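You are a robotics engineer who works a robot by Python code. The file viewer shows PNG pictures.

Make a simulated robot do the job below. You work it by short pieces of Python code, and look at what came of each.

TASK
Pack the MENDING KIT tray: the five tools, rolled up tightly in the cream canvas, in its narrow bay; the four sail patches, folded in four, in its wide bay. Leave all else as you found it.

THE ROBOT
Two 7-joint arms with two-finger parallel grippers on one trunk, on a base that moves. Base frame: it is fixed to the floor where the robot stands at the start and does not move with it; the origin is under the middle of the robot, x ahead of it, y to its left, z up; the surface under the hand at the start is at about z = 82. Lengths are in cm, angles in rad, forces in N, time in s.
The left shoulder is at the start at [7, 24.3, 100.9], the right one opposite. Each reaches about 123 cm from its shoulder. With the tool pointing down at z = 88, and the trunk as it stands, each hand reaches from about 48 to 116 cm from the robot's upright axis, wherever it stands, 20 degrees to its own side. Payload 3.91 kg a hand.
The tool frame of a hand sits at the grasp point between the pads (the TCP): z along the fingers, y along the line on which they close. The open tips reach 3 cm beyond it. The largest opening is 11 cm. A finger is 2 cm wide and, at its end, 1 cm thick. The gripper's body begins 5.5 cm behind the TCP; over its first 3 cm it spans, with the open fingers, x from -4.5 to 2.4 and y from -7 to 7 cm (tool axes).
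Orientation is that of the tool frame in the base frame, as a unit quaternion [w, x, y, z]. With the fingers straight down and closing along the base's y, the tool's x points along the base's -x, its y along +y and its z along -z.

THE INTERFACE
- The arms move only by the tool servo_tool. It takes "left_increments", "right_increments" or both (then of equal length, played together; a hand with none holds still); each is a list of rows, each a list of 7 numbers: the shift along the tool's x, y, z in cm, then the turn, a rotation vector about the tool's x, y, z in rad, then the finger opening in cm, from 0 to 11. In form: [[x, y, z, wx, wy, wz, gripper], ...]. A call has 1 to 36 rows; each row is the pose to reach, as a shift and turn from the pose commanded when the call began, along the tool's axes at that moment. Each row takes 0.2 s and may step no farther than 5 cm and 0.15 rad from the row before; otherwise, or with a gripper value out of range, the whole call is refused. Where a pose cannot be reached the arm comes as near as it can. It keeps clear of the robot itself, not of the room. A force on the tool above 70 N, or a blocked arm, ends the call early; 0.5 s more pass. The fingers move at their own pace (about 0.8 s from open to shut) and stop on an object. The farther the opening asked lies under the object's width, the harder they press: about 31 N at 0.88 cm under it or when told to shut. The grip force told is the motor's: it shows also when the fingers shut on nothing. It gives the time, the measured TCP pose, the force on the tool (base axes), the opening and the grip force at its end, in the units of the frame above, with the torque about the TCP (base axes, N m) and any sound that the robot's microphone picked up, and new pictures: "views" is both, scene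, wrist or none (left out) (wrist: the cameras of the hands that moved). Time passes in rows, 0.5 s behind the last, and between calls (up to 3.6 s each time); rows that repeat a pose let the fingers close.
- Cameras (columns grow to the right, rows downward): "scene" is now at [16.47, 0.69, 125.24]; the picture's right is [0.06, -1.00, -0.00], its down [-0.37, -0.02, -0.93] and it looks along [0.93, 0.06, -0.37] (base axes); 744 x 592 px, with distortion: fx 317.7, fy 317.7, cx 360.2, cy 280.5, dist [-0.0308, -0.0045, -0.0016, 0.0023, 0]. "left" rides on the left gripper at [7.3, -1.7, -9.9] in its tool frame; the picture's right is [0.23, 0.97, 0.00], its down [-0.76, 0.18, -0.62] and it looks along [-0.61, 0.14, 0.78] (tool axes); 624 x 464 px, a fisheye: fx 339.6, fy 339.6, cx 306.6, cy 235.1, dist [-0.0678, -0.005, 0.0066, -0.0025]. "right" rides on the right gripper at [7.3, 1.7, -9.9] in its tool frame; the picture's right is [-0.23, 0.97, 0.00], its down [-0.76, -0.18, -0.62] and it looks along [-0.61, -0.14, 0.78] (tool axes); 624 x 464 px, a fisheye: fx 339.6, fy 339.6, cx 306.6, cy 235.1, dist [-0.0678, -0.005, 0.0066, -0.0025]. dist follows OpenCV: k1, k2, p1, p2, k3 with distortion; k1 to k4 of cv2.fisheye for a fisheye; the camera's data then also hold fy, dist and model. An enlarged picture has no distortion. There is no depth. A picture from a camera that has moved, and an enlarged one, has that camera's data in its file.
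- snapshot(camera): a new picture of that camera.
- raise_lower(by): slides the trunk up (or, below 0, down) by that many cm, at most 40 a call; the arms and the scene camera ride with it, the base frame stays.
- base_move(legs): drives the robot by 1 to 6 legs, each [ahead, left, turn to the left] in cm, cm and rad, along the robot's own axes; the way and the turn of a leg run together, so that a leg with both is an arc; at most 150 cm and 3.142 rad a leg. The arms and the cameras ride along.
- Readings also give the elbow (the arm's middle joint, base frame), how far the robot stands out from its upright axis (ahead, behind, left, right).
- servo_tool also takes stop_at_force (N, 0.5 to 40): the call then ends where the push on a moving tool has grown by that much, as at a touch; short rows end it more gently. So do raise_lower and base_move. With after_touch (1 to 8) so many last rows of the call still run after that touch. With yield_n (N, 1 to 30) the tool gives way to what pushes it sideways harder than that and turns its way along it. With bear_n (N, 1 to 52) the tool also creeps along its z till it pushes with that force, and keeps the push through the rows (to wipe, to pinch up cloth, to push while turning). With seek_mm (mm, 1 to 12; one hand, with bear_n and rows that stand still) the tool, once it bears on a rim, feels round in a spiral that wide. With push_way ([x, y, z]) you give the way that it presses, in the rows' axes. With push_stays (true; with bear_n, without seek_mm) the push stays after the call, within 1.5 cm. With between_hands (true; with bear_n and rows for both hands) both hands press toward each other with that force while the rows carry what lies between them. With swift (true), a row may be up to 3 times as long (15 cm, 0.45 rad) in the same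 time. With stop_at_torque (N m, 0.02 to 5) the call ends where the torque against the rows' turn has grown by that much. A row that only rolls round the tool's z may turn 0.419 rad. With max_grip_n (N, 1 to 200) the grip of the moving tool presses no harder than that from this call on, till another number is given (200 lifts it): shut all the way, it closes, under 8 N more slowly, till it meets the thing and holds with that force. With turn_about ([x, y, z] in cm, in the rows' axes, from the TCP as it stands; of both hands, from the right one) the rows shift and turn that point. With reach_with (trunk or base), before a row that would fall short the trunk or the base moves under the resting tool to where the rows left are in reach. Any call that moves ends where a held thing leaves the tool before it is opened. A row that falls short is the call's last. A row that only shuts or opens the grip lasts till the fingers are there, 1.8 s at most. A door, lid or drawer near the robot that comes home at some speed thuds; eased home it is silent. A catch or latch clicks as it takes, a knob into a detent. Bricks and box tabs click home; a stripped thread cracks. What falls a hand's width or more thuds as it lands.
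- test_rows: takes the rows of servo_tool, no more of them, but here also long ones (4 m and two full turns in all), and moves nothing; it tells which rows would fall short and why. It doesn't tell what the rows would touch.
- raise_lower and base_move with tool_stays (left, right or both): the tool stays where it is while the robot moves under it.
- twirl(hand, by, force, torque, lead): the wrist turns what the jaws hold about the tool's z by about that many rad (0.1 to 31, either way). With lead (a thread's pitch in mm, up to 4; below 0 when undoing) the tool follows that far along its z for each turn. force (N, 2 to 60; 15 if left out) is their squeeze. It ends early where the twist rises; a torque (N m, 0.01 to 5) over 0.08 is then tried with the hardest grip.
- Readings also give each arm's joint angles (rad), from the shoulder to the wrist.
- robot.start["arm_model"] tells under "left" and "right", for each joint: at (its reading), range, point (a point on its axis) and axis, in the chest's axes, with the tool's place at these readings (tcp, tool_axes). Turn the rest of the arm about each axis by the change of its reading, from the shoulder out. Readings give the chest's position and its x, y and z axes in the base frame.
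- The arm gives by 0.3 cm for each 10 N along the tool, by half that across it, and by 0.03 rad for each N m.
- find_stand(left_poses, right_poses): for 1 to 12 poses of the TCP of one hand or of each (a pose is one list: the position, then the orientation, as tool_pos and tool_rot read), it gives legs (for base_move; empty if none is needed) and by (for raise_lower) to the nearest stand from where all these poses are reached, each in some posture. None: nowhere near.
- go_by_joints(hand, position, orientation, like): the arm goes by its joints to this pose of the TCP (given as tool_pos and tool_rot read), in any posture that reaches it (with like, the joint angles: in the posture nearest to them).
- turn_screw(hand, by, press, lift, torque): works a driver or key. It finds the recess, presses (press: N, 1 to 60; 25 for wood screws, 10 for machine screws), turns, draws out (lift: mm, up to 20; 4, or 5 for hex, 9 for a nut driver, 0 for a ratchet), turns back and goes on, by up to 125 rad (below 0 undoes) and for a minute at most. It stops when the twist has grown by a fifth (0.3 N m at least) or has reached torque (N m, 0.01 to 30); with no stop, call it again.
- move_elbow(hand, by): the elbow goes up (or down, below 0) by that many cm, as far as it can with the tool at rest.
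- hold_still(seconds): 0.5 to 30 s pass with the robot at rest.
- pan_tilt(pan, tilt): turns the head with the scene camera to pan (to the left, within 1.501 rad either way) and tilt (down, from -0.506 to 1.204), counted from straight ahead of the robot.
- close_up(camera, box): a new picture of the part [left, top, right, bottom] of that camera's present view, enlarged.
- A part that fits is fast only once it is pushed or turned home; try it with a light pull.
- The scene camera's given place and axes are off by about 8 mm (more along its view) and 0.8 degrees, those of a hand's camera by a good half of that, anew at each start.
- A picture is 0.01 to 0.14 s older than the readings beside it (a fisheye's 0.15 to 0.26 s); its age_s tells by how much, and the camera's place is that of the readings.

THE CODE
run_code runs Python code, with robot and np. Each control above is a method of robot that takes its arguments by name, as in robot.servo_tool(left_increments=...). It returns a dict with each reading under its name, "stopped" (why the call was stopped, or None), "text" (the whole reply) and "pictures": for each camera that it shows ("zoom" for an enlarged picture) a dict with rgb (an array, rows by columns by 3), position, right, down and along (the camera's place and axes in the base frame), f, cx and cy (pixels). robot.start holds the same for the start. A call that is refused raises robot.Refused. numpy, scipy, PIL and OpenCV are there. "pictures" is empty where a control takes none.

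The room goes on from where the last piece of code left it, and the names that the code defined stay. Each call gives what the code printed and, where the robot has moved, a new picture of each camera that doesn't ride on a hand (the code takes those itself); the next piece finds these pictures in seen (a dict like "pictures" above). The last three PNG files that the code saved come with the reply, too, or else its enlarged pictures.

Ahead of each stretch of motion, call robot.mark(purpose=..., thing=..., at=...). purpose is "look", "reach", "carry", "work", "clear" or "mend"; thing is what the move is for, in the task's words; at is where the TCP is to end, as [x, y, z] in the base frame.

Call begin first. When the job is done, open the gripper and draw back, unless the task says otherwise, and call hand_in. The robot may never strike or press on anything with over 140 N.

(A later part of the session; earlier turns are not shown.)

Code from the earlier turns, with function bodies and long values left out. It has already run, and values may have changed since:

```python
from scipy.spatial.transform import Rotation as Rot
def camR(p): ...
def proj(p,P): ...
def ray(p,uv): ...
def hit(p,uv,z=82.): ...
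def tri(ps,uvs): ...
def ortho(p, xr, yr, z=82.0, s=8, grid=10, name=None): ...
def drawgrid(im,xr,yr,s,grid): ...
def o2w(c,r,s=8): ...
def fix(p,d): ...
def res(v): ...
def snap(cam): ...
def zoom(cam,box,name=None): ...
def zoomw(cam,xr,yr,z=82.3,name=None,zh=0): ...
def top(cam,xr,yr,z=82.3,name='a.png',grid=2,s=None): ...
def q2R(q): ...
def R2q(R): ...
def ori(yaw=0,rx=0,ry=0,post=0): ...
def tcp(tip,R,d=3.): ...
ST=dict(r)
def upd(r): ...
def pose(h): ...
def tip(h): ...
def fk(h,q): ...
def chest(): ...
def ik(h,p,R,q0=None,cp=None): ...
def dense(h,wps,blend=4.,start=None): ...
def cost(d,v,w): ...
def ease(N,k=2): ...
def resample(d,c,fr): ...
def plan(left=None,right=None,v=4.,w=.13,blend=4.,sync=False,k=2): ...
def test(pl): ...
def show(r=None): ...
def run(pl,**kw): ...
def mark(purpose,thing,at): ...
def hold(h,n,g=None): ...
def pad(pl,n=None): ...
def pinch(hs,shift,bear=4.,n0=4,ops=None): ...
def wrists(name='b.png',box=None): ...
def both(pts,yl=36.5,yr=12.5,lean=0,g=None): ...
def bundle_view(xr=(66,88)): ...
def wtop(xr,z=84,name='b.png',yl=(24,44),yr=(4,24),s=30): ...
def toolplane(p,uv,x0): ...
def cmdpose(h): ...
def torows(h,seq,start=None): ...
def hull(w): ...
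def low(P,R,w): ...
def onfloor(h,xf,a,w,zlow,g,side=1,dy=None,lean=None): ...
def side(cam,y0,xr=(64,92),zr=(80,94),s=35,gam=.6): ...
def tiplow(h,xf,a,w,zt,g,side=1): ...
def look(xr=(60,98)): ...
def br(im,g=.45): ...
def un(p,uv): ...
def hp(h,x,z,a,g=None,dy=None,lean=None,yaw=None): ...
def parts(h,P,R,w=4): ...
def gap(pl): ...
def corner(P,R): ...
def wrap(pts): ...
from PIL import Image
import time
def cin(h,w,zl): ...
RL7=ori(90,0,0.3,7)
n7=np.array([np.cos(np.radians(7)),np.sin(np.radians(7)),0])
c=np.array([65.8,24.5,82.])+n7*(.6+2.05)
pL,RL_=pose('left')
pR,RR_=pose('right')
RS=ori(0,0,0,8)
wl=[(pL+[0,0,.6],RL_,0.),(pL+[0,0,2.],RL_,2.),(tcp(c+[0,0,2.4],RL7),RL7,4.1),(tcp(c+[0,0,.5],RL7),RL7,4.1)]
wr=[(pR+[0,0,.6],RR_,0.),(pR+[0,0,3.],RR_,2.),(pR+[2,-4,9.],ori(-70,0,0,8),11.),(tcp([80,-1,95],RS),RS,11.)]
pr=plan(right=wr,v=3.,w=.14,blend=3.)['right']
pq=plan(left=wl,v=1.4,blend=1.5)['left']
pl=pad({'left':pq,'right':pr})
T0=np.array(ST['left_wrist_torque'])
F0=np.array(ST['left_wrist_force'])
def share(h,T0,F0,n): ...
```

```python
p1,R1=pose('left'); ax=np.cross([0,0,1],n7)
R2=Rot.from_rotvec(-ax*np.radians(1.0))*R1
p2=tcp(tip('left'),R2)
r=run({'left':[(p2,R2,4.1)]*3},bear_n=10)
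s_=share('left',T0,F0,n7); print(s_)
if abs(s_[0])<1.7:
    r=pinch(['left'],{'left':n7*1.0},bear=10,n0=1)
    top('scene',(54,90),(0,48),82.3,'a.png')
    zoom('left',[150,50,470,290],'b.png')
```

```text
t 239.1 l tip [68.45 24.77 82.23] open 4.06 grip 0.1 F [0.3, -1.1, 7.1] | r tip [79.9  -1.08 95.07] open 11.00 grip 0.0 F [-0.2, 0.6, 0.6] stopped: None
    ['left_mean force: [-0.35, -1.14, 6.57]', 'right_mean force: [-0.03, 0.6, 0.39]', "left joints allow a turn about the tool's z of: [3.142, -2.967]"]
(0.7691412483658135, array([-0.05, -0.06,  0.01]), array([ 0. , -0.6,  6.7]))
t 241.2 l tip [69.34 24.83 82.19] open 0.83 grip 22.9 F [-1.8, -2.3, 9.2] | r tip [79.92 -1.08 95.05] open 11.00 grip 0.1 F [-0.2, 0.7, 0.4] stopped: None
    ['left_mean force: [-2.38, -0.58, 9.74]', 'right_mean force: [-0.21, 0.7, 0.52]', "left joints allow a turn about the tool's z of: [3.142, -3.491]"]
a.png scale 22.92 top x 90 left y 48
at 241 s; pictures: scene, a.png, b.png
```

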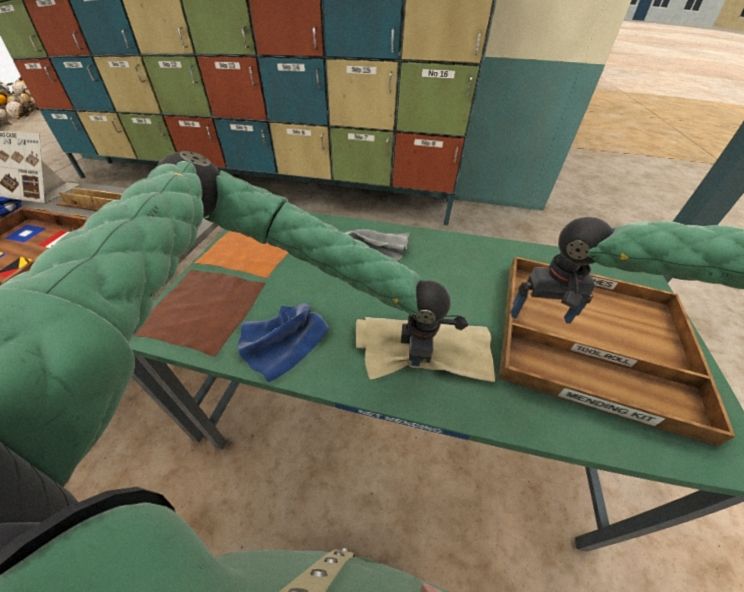

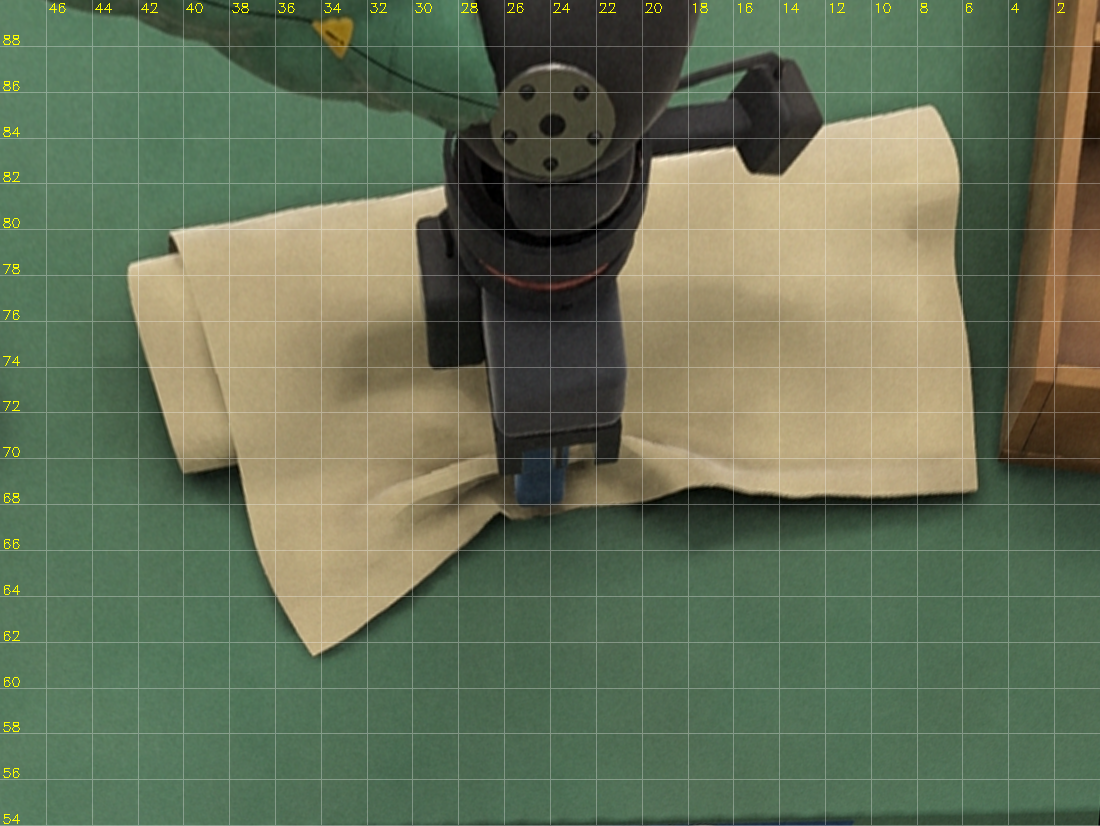

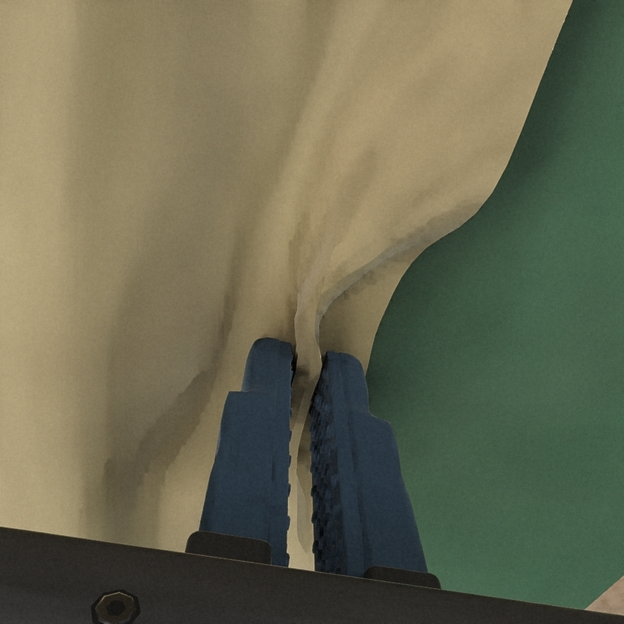

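```python
mark('mend','cream canvas: open the outer turn',[76,25.6,95])
def Lp(s,z,R=RL7,g=0.): return (tcp(np.array([69.3,24.8,0])+n7*s+[0,0,z],R),R,g)
r=run(plan(left=[Lp(.6,85),Lp(3,89.5),Lp(7,92)],v=2.,blend=2.))
top('scene',(58,94),(0,48),84,'a.png')
wrists('b.png')
```

```text
t 243.3 l tip [76.21 25.72 92.03] open 0.81 grip 22.6 F [0.0, -0.3, 0.0] | r tip [79.93 -1.08 95.08] open 11.00 grip 0.0 F [-0.4, 0.8, 0.4] stopped: None
    ["left joints allow a turn about the tool's z of: [2.967, -2.967]"]
a.png scale 22.92 top x 94 left y 48
at 244 s; pictures: scene, a.png, b.png
```

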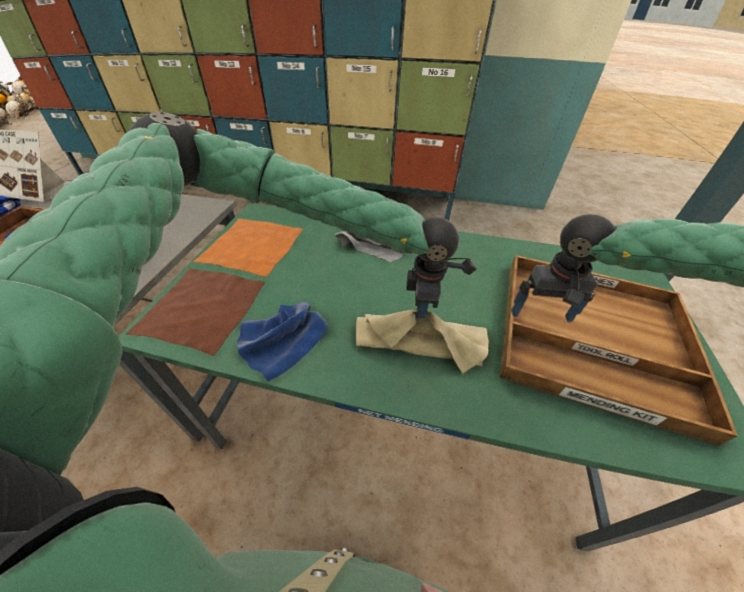

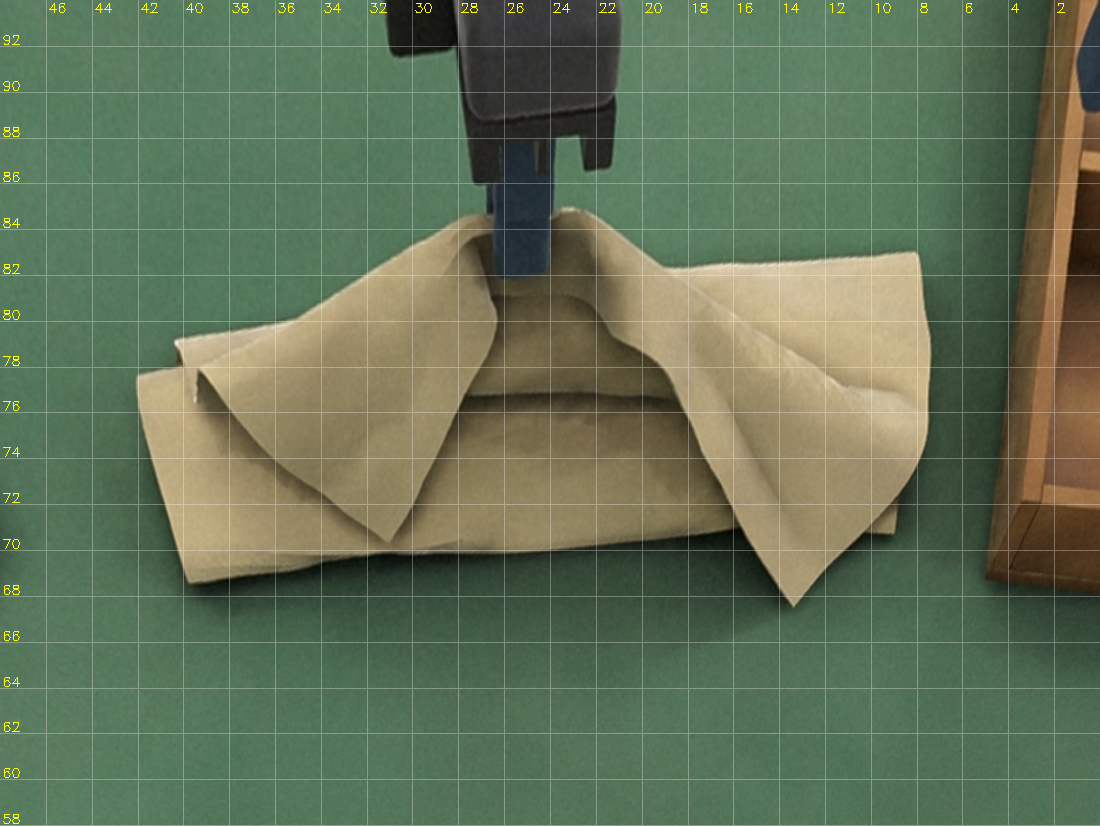

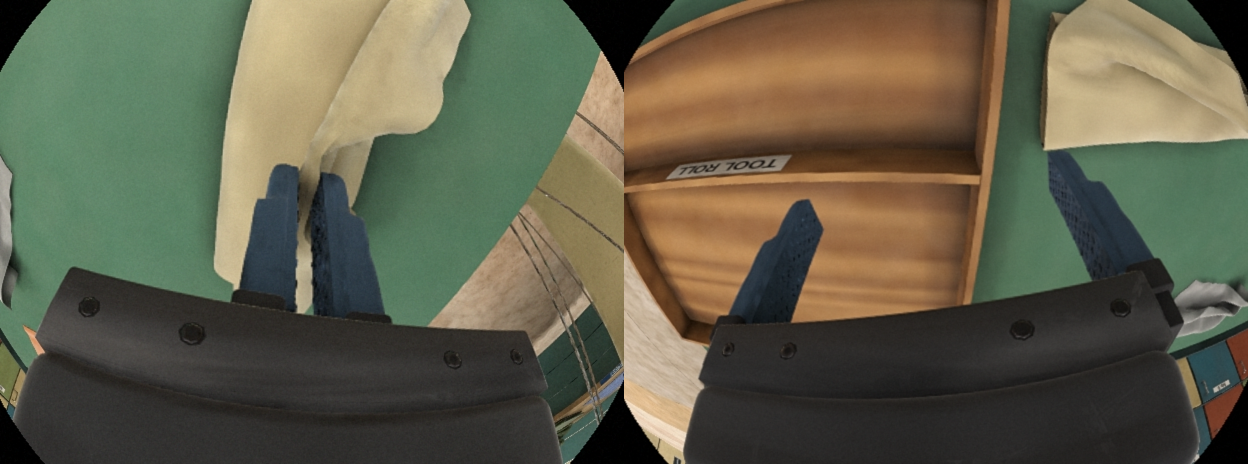

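```python
r=run(plan(left=[Lp(12,94),Lp(19,93),Lp(23.5,89.5)],v=2.5,blend=3.))
top('scene',(62,100),(0,48),83,'a.png')
wrists('b.png')
```

```text
t 246.5 l tip [92.59 27.75 89.46] open 0.81 grip 22.6 F [0.0, -0.2, 0.1] | r tip [79.94 -1.08 95.07] open 11.00 grip 0.1 F [0.2, 0.3, 0.3] stopped: None
    ["left joints allow a turn about the tool's z of: [2.443, -3.316]"]
a.png scale 22.92 top x 100 left y 48
at 247 s; pictures: scene, a.png, b.png
```

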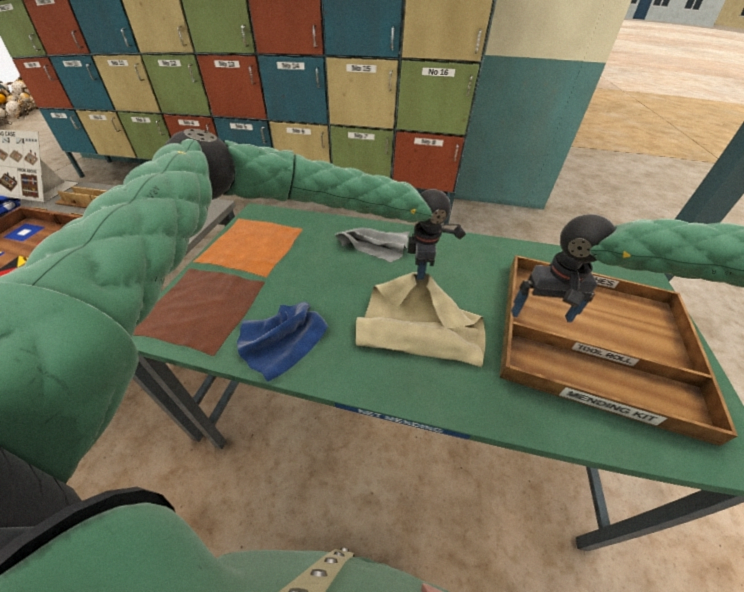

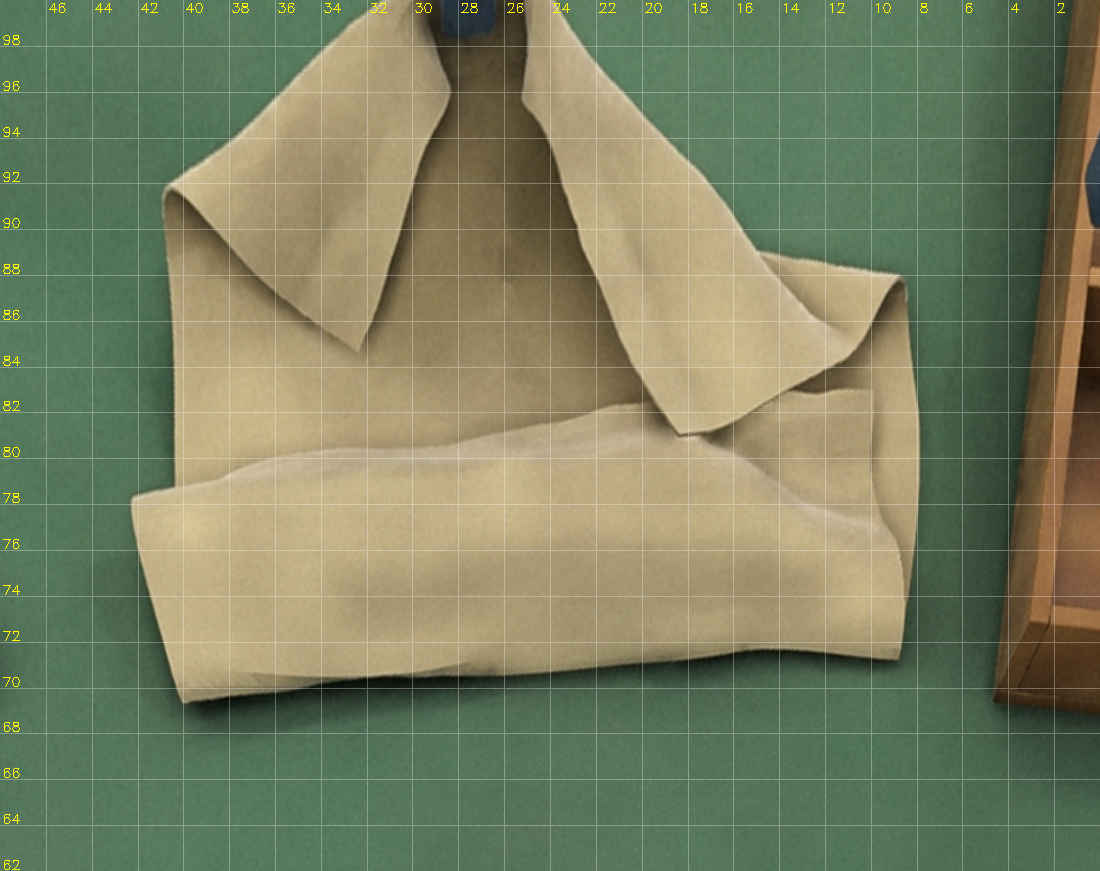

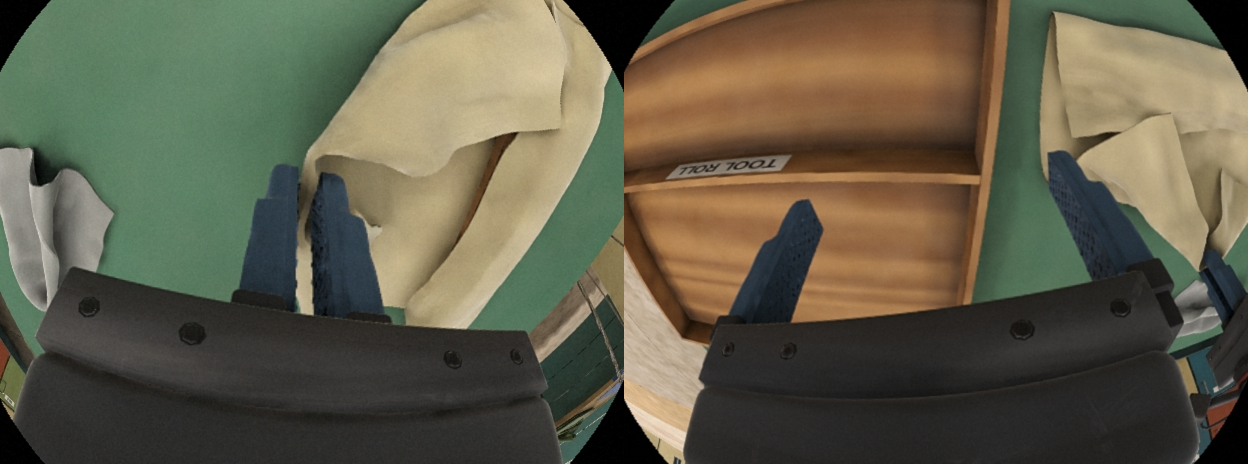

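```python
za=zoom('left',[380,20,624,330]); zb=zoom('right',[400,0,624,280])
Image.fromarray(np.hstack([br(za['rgb'],.7),br(zb['rgb'],.7)])).save('a.png')
ia=ortho(snap('left'),(66,92),(4,46),z=83,s=26,grid=2,name='b.png')
zs=zoom('scene',[345,275,495,375],'c.png')
```

```text
at 247 s; pictures: a.png, b.png, c.png
```

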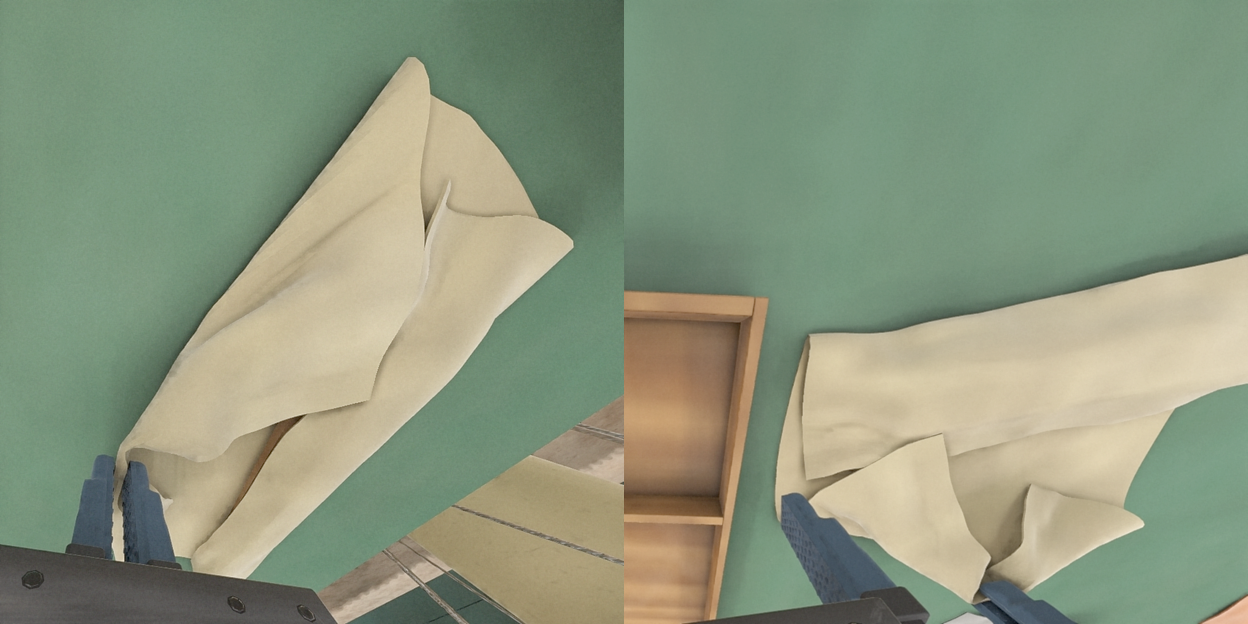

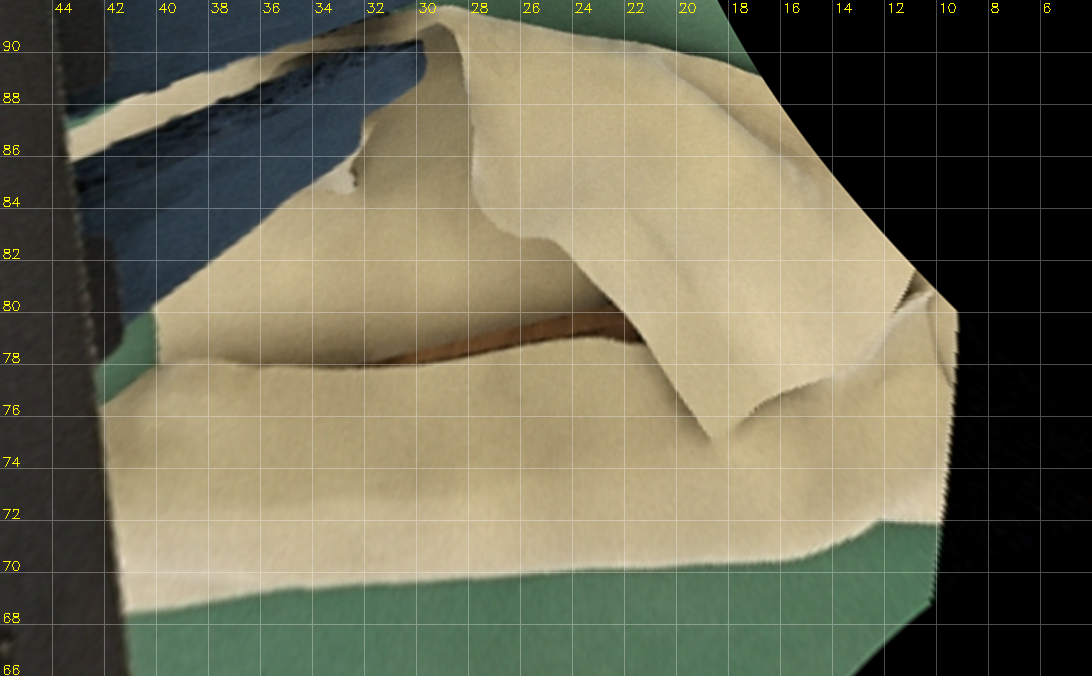

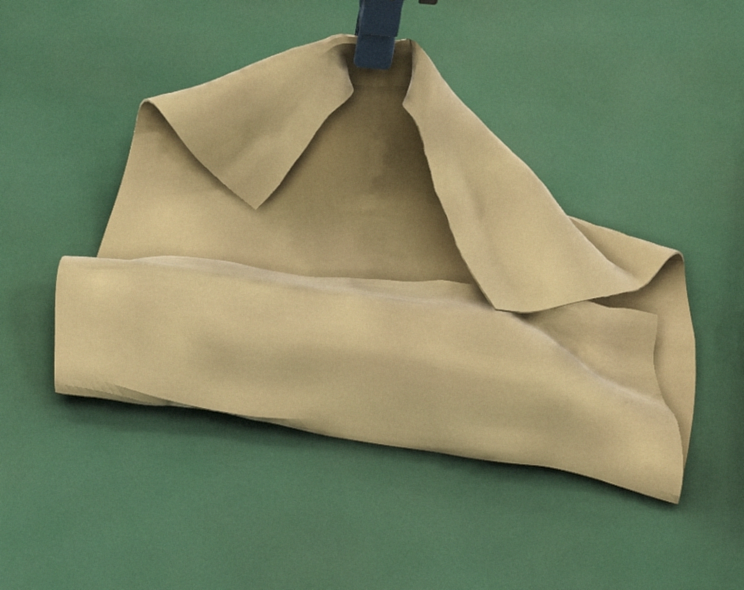

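```python
n5=np.array([np.cos(np.radians(5)),np.sin(np.radians(5)),0])
RL25=ori(90,0,25,7); RR5=ori(-90,0,0,5)
cf=np.array([70.9,24.5,82.])
pr=plan(right=[(tcp([72,14,93],ori(-55,0,0,5)),ori(-55,0,0,5),4.2),(tcp(cf+[0,0,8],RR5),RR5,4.2),(tcp(cf+[0,0,4.2],RR5),RR5,4.2)],v=3.5,w=.14,blend=4.)['right']
pq=plan(left=[Lp(25.0,84.8,RL25)],v=1.5,w=.07)['left']
pl=pad({'left':pq,'right':pr}); print(len(pq),len(pr),gap(pl).min(),test(pl)['text'][:200])
mark('mend','inner turn of the cream canvas',tcp(cf+[0,0,4.2],RR5))
r=run(pl)
top('scene',(62,100),(0,48),83,'a.png')
ortho(snap('right'),(62,88),(12,40),z=83,s=30,grid=2,name='b.png')
wrists('c.png')
```

```text
9 15 16.5 every row is in reach
t 251.0 l tip [94.12 27.9  84.77] open 0.78 grip 21.6 F [0.7, 0.4, 0.0] | r tip [70.87 24.52 86.25] open 4.24 grip 0.0 F [0.2, 0.7, 0.1] stopped: None
    ["left joints allow a turn about the tool's z of: [2.269, -4.014]", "right joints allow a turn about the tool's z of: [3.491, -2.793]"]
a.png scale 22.92 top x 100 left y 48
at 251 s; pictures: scene, a.png, b.png, c.png
```

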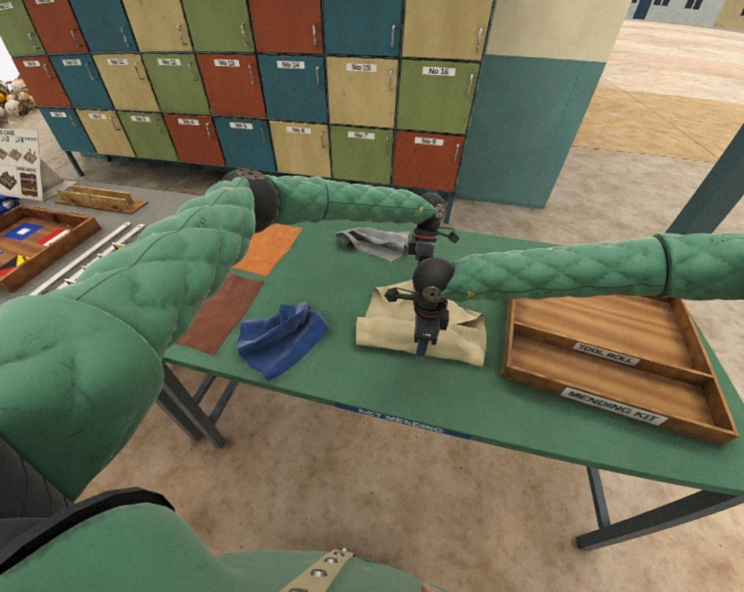

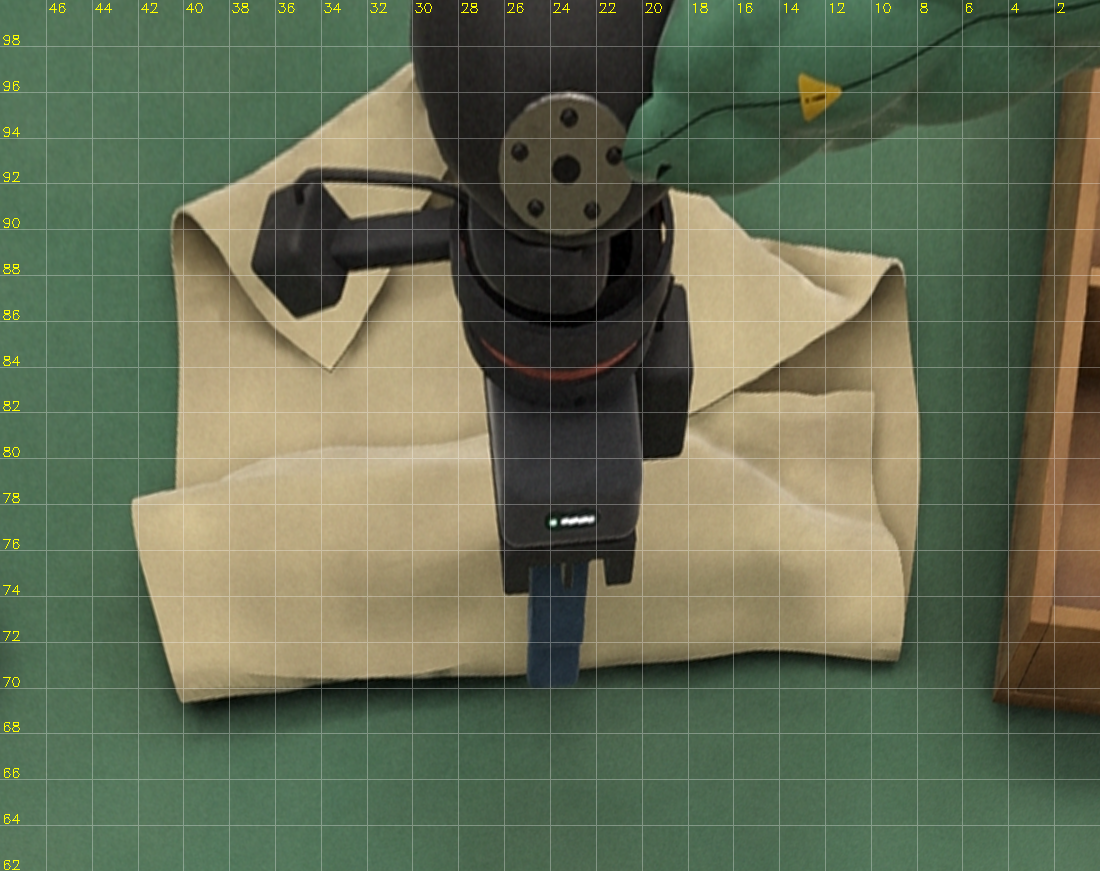

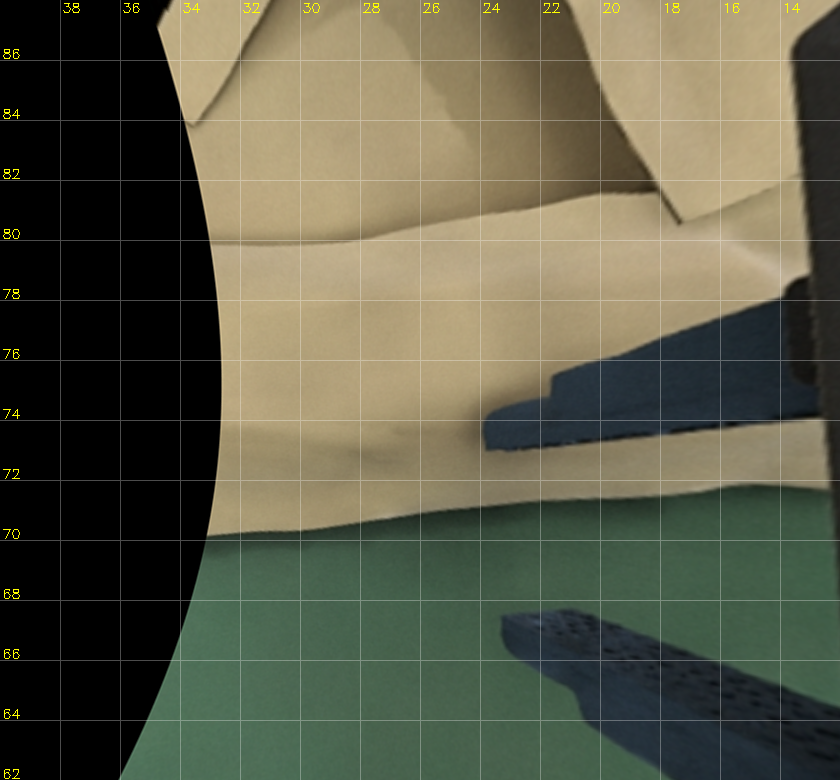

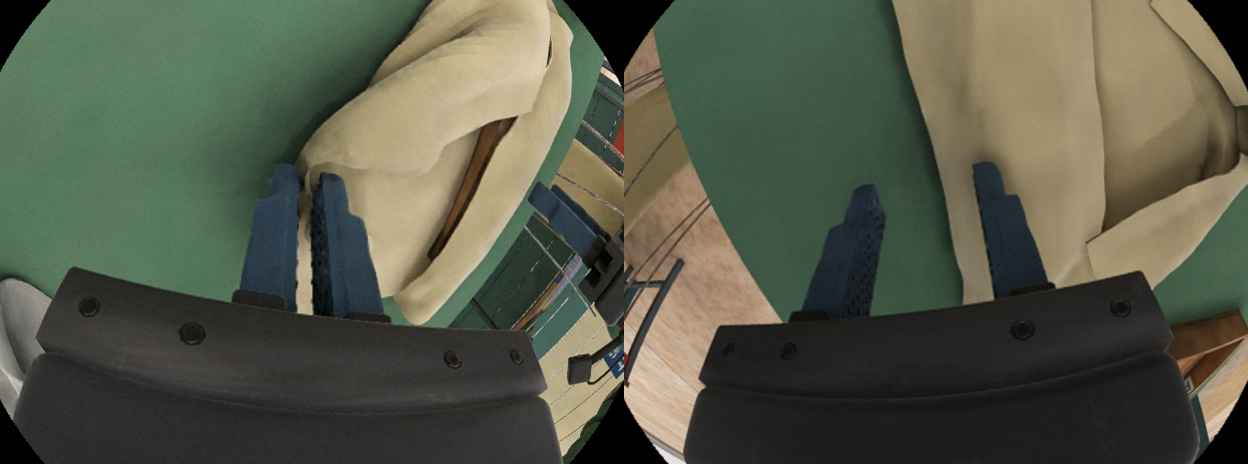

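```python
za=zoom('left',[400,80,580,300]); Image.fromarray(br(za['rgb'],.55)).resize((936,936)).save('a.png')
```

```text
at 251 s; pictures: a.png
```

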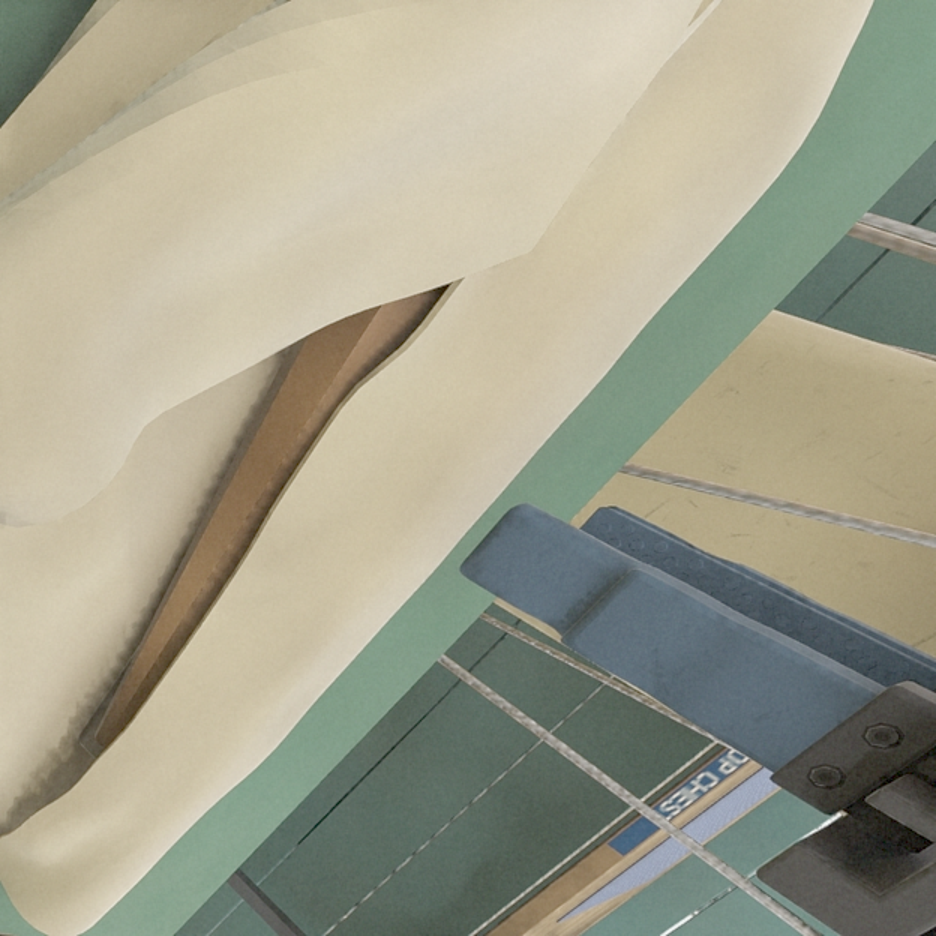

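```python
r=run(plan(right=[(tcp(cf+[-.1,0,.6],RR5),RR5,4.2)],v=.6),stop_at_force=3)
print(tip('right'))
if tip('right')[2]<83.0:
    p1,R1=pose('right')
    s=[(p1+n5*(4.2-g)/2*.9,R1,float(g)) for g in (3.4,2.6,1.8,1.2,0.)]
    r=run({'right':s+[s[-1]]*3})
top('scene',(62,100),(0,48),83,'a.png')
wrists('c.png')
```

```text
t 252.3 l tip [94.15 27.89 84.74] open 0.78 grip 22.7 F [0.7, 0.4, 0.0] | r tip [70.97 24.47 85.84] open 4.24 grip 0.0 F [-0.3, 0.2, 1.4] stopped: stopped in row 4 (right hand): the force on the tool changed by as much as was asked; the commanded pose now lies on the row's line, as far along as the tool got
    ["right joints allow a turn about the tool's z of: [3.491, -2.793]", "stopped in row 4 (right hand): the force on the tool changed by as much as was asked; the commanded pose now lies on the row's line, as far along as the tool got"]
[70.972 24.47  85.84 ]
a.png scale 22.92 top x 100 left y 48
at 252 s; pictures: scene, a.png, c.png
```

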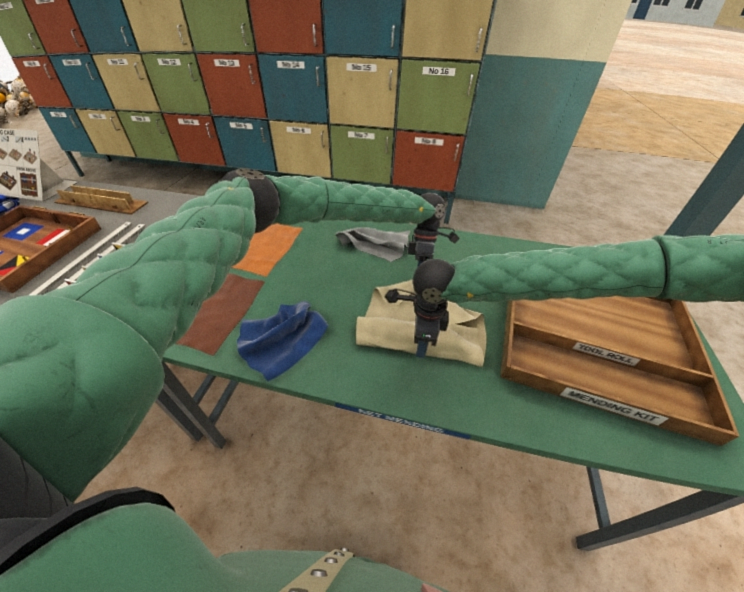

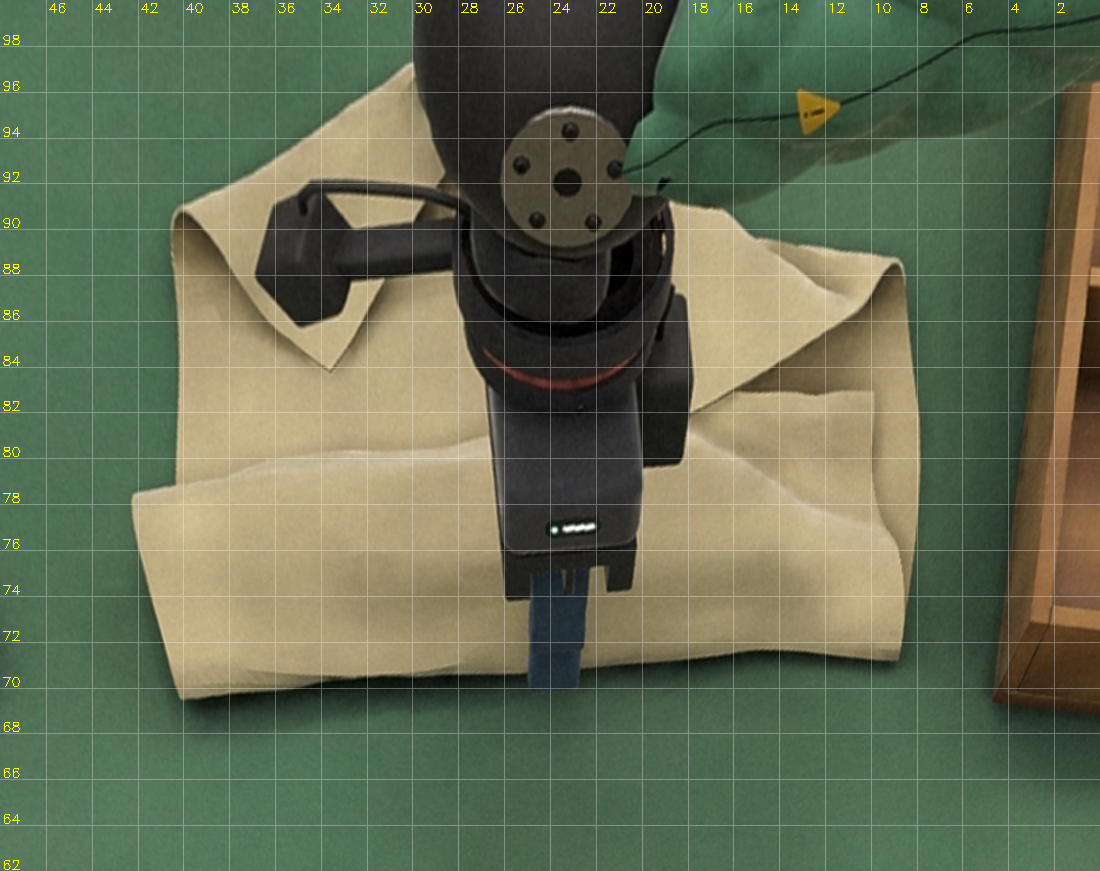

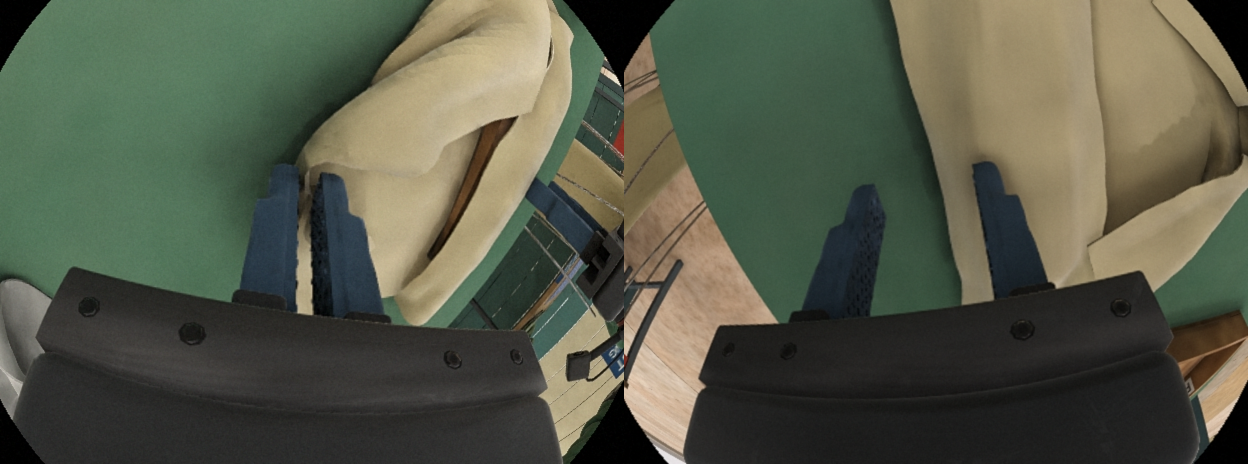

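```python
import os,glob
print(sorted([(round(os.path.getmtime(f)-time.time()),f) for f in glob.glob('*.png')]))
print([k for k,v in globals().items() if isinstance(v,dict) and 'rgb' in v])
```

```text
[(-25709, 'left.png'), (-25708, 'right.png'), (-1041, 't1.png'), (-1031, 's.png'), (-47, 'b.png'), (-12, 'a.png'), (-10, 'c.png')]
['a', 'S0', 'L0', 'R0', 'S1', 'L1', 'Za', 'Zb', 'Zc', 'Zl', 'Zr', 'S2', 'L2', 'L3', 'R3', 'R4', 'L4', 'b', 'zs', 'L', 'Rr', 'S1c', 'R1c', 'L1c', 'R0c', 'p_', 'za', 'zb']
at 252 s; pictures: none, as the robot has not moved
```

```python
ims=[Image.fromarray(globals()[k]['rgb']).resize((500,int(500*globals()[k]['rgb'].shape[0]/globals()[k]['rgb'].shape[1]))) for k in ['Za','Zb','Zc','Zl','Zr','L2','L3','R3','R4']]
M=Image.new('RGB',(1500,1500))
for i,im in enumerate(ims): M.paste(im,((i%3)*500,(i//3)*500))
M.save('a.png')
```

```text
at 252 s; pictures: a.png
```

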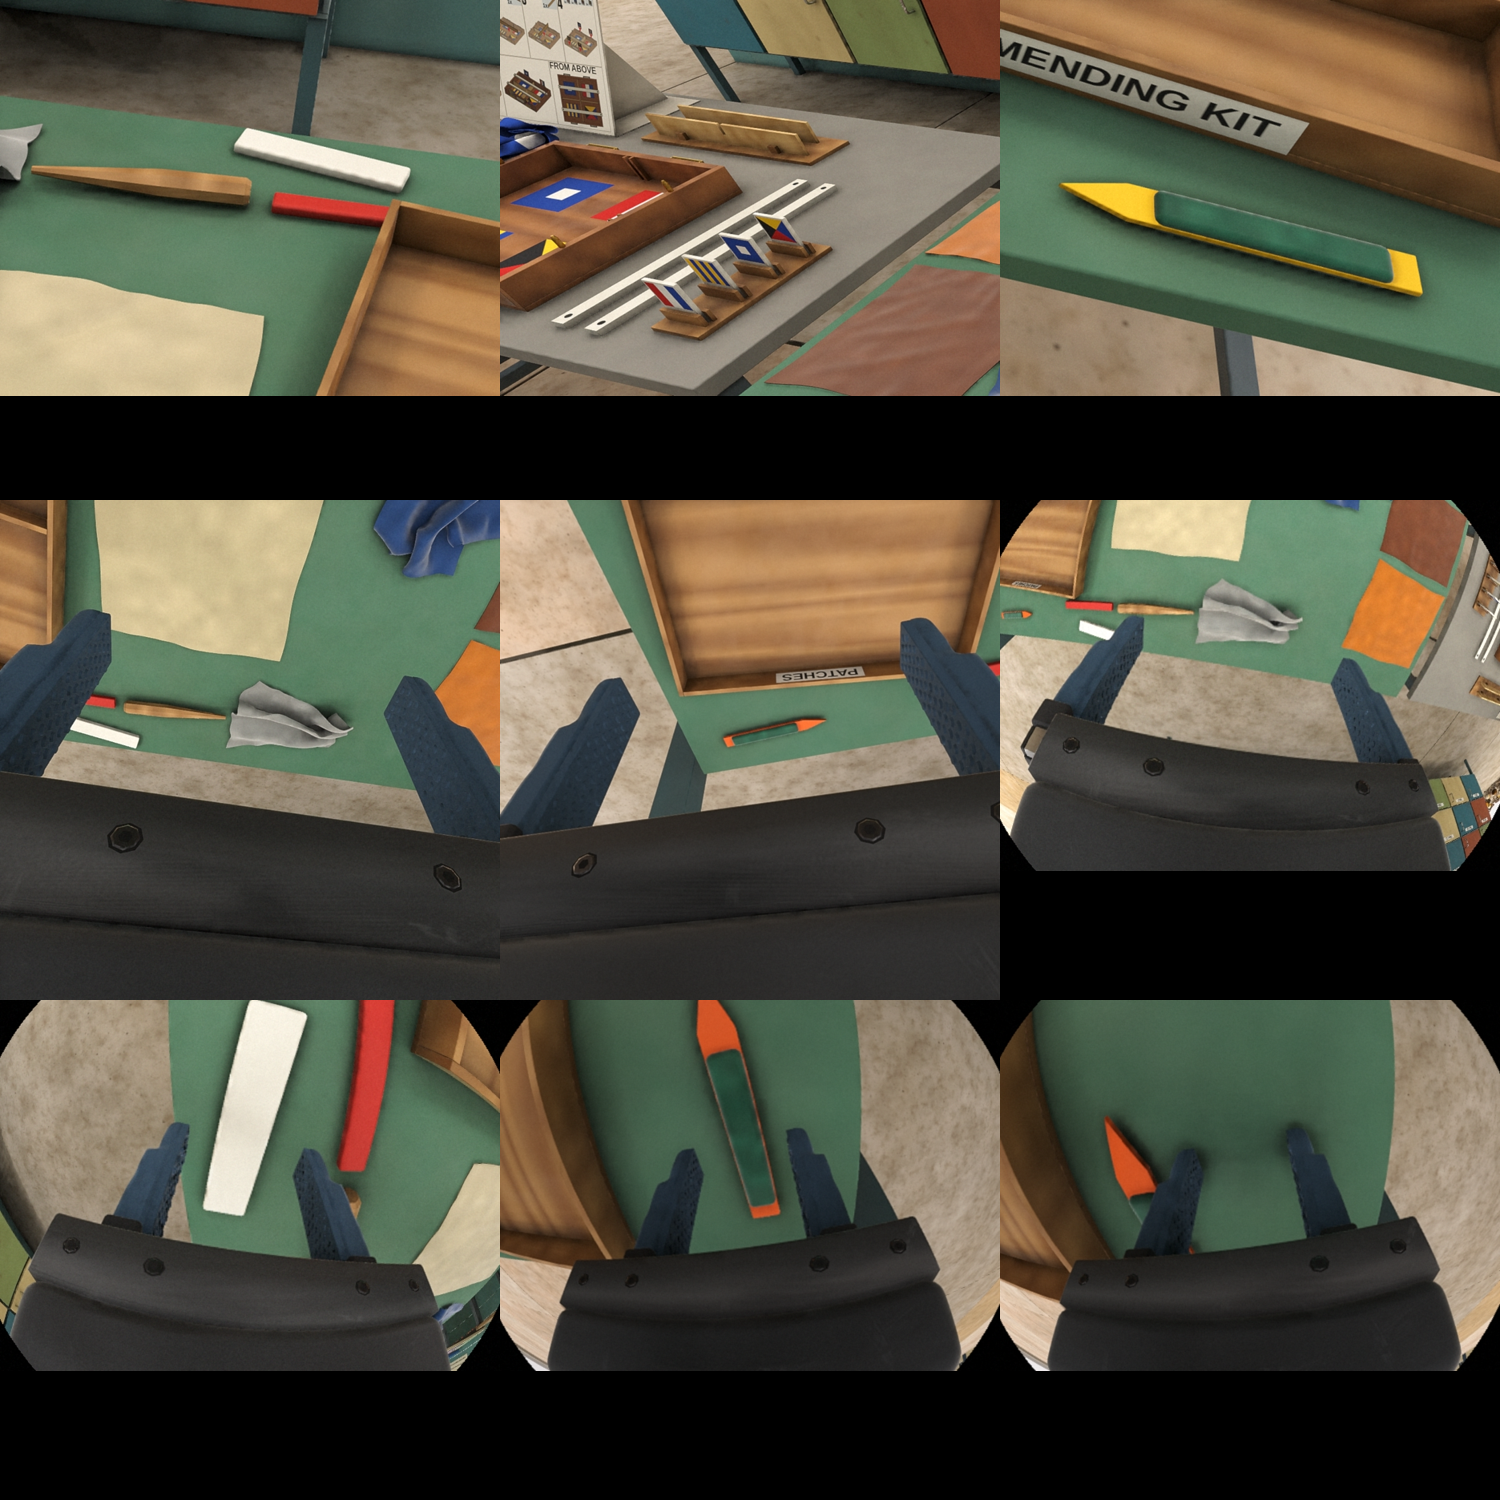

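```python
mark('work','inner turn of the cream canvas: draw it over the tools',[74.5,24.8,88.5])
p1,R1=pose('right')
s=[(p1+n5*d+[0,0,-.12*d],R1,4.2) for d in (0,0,.4,.9,1.5,2.1,2.7,3.2,3.6,3.8)]
r=run({'right':s},bear_n=2.5)
top('scene',(62,100),(0,48),83,'a.png')
ortho(snap('right'),(64,90),(12,40),z=83,s=30,grid=2,name='b.png')
wrists('c.png')
```

```text
t 254.6 l tip [94.05 27.91 84.78] open 0.78 grip 21.1 F [0.6, 0.5, -0.3] | r tip [74.65 24.88 85.  ] open 4.24 grip 0.1 F [0.1, 0.5, 0.4] stopped: None
    ["right joints allow a turn about the tool's z of: [3.316, -2.793]"]
a.png scale 22.92 top x 100 left y 48
at 255 s; pictures: scene, a.png, b.png, c.png
```

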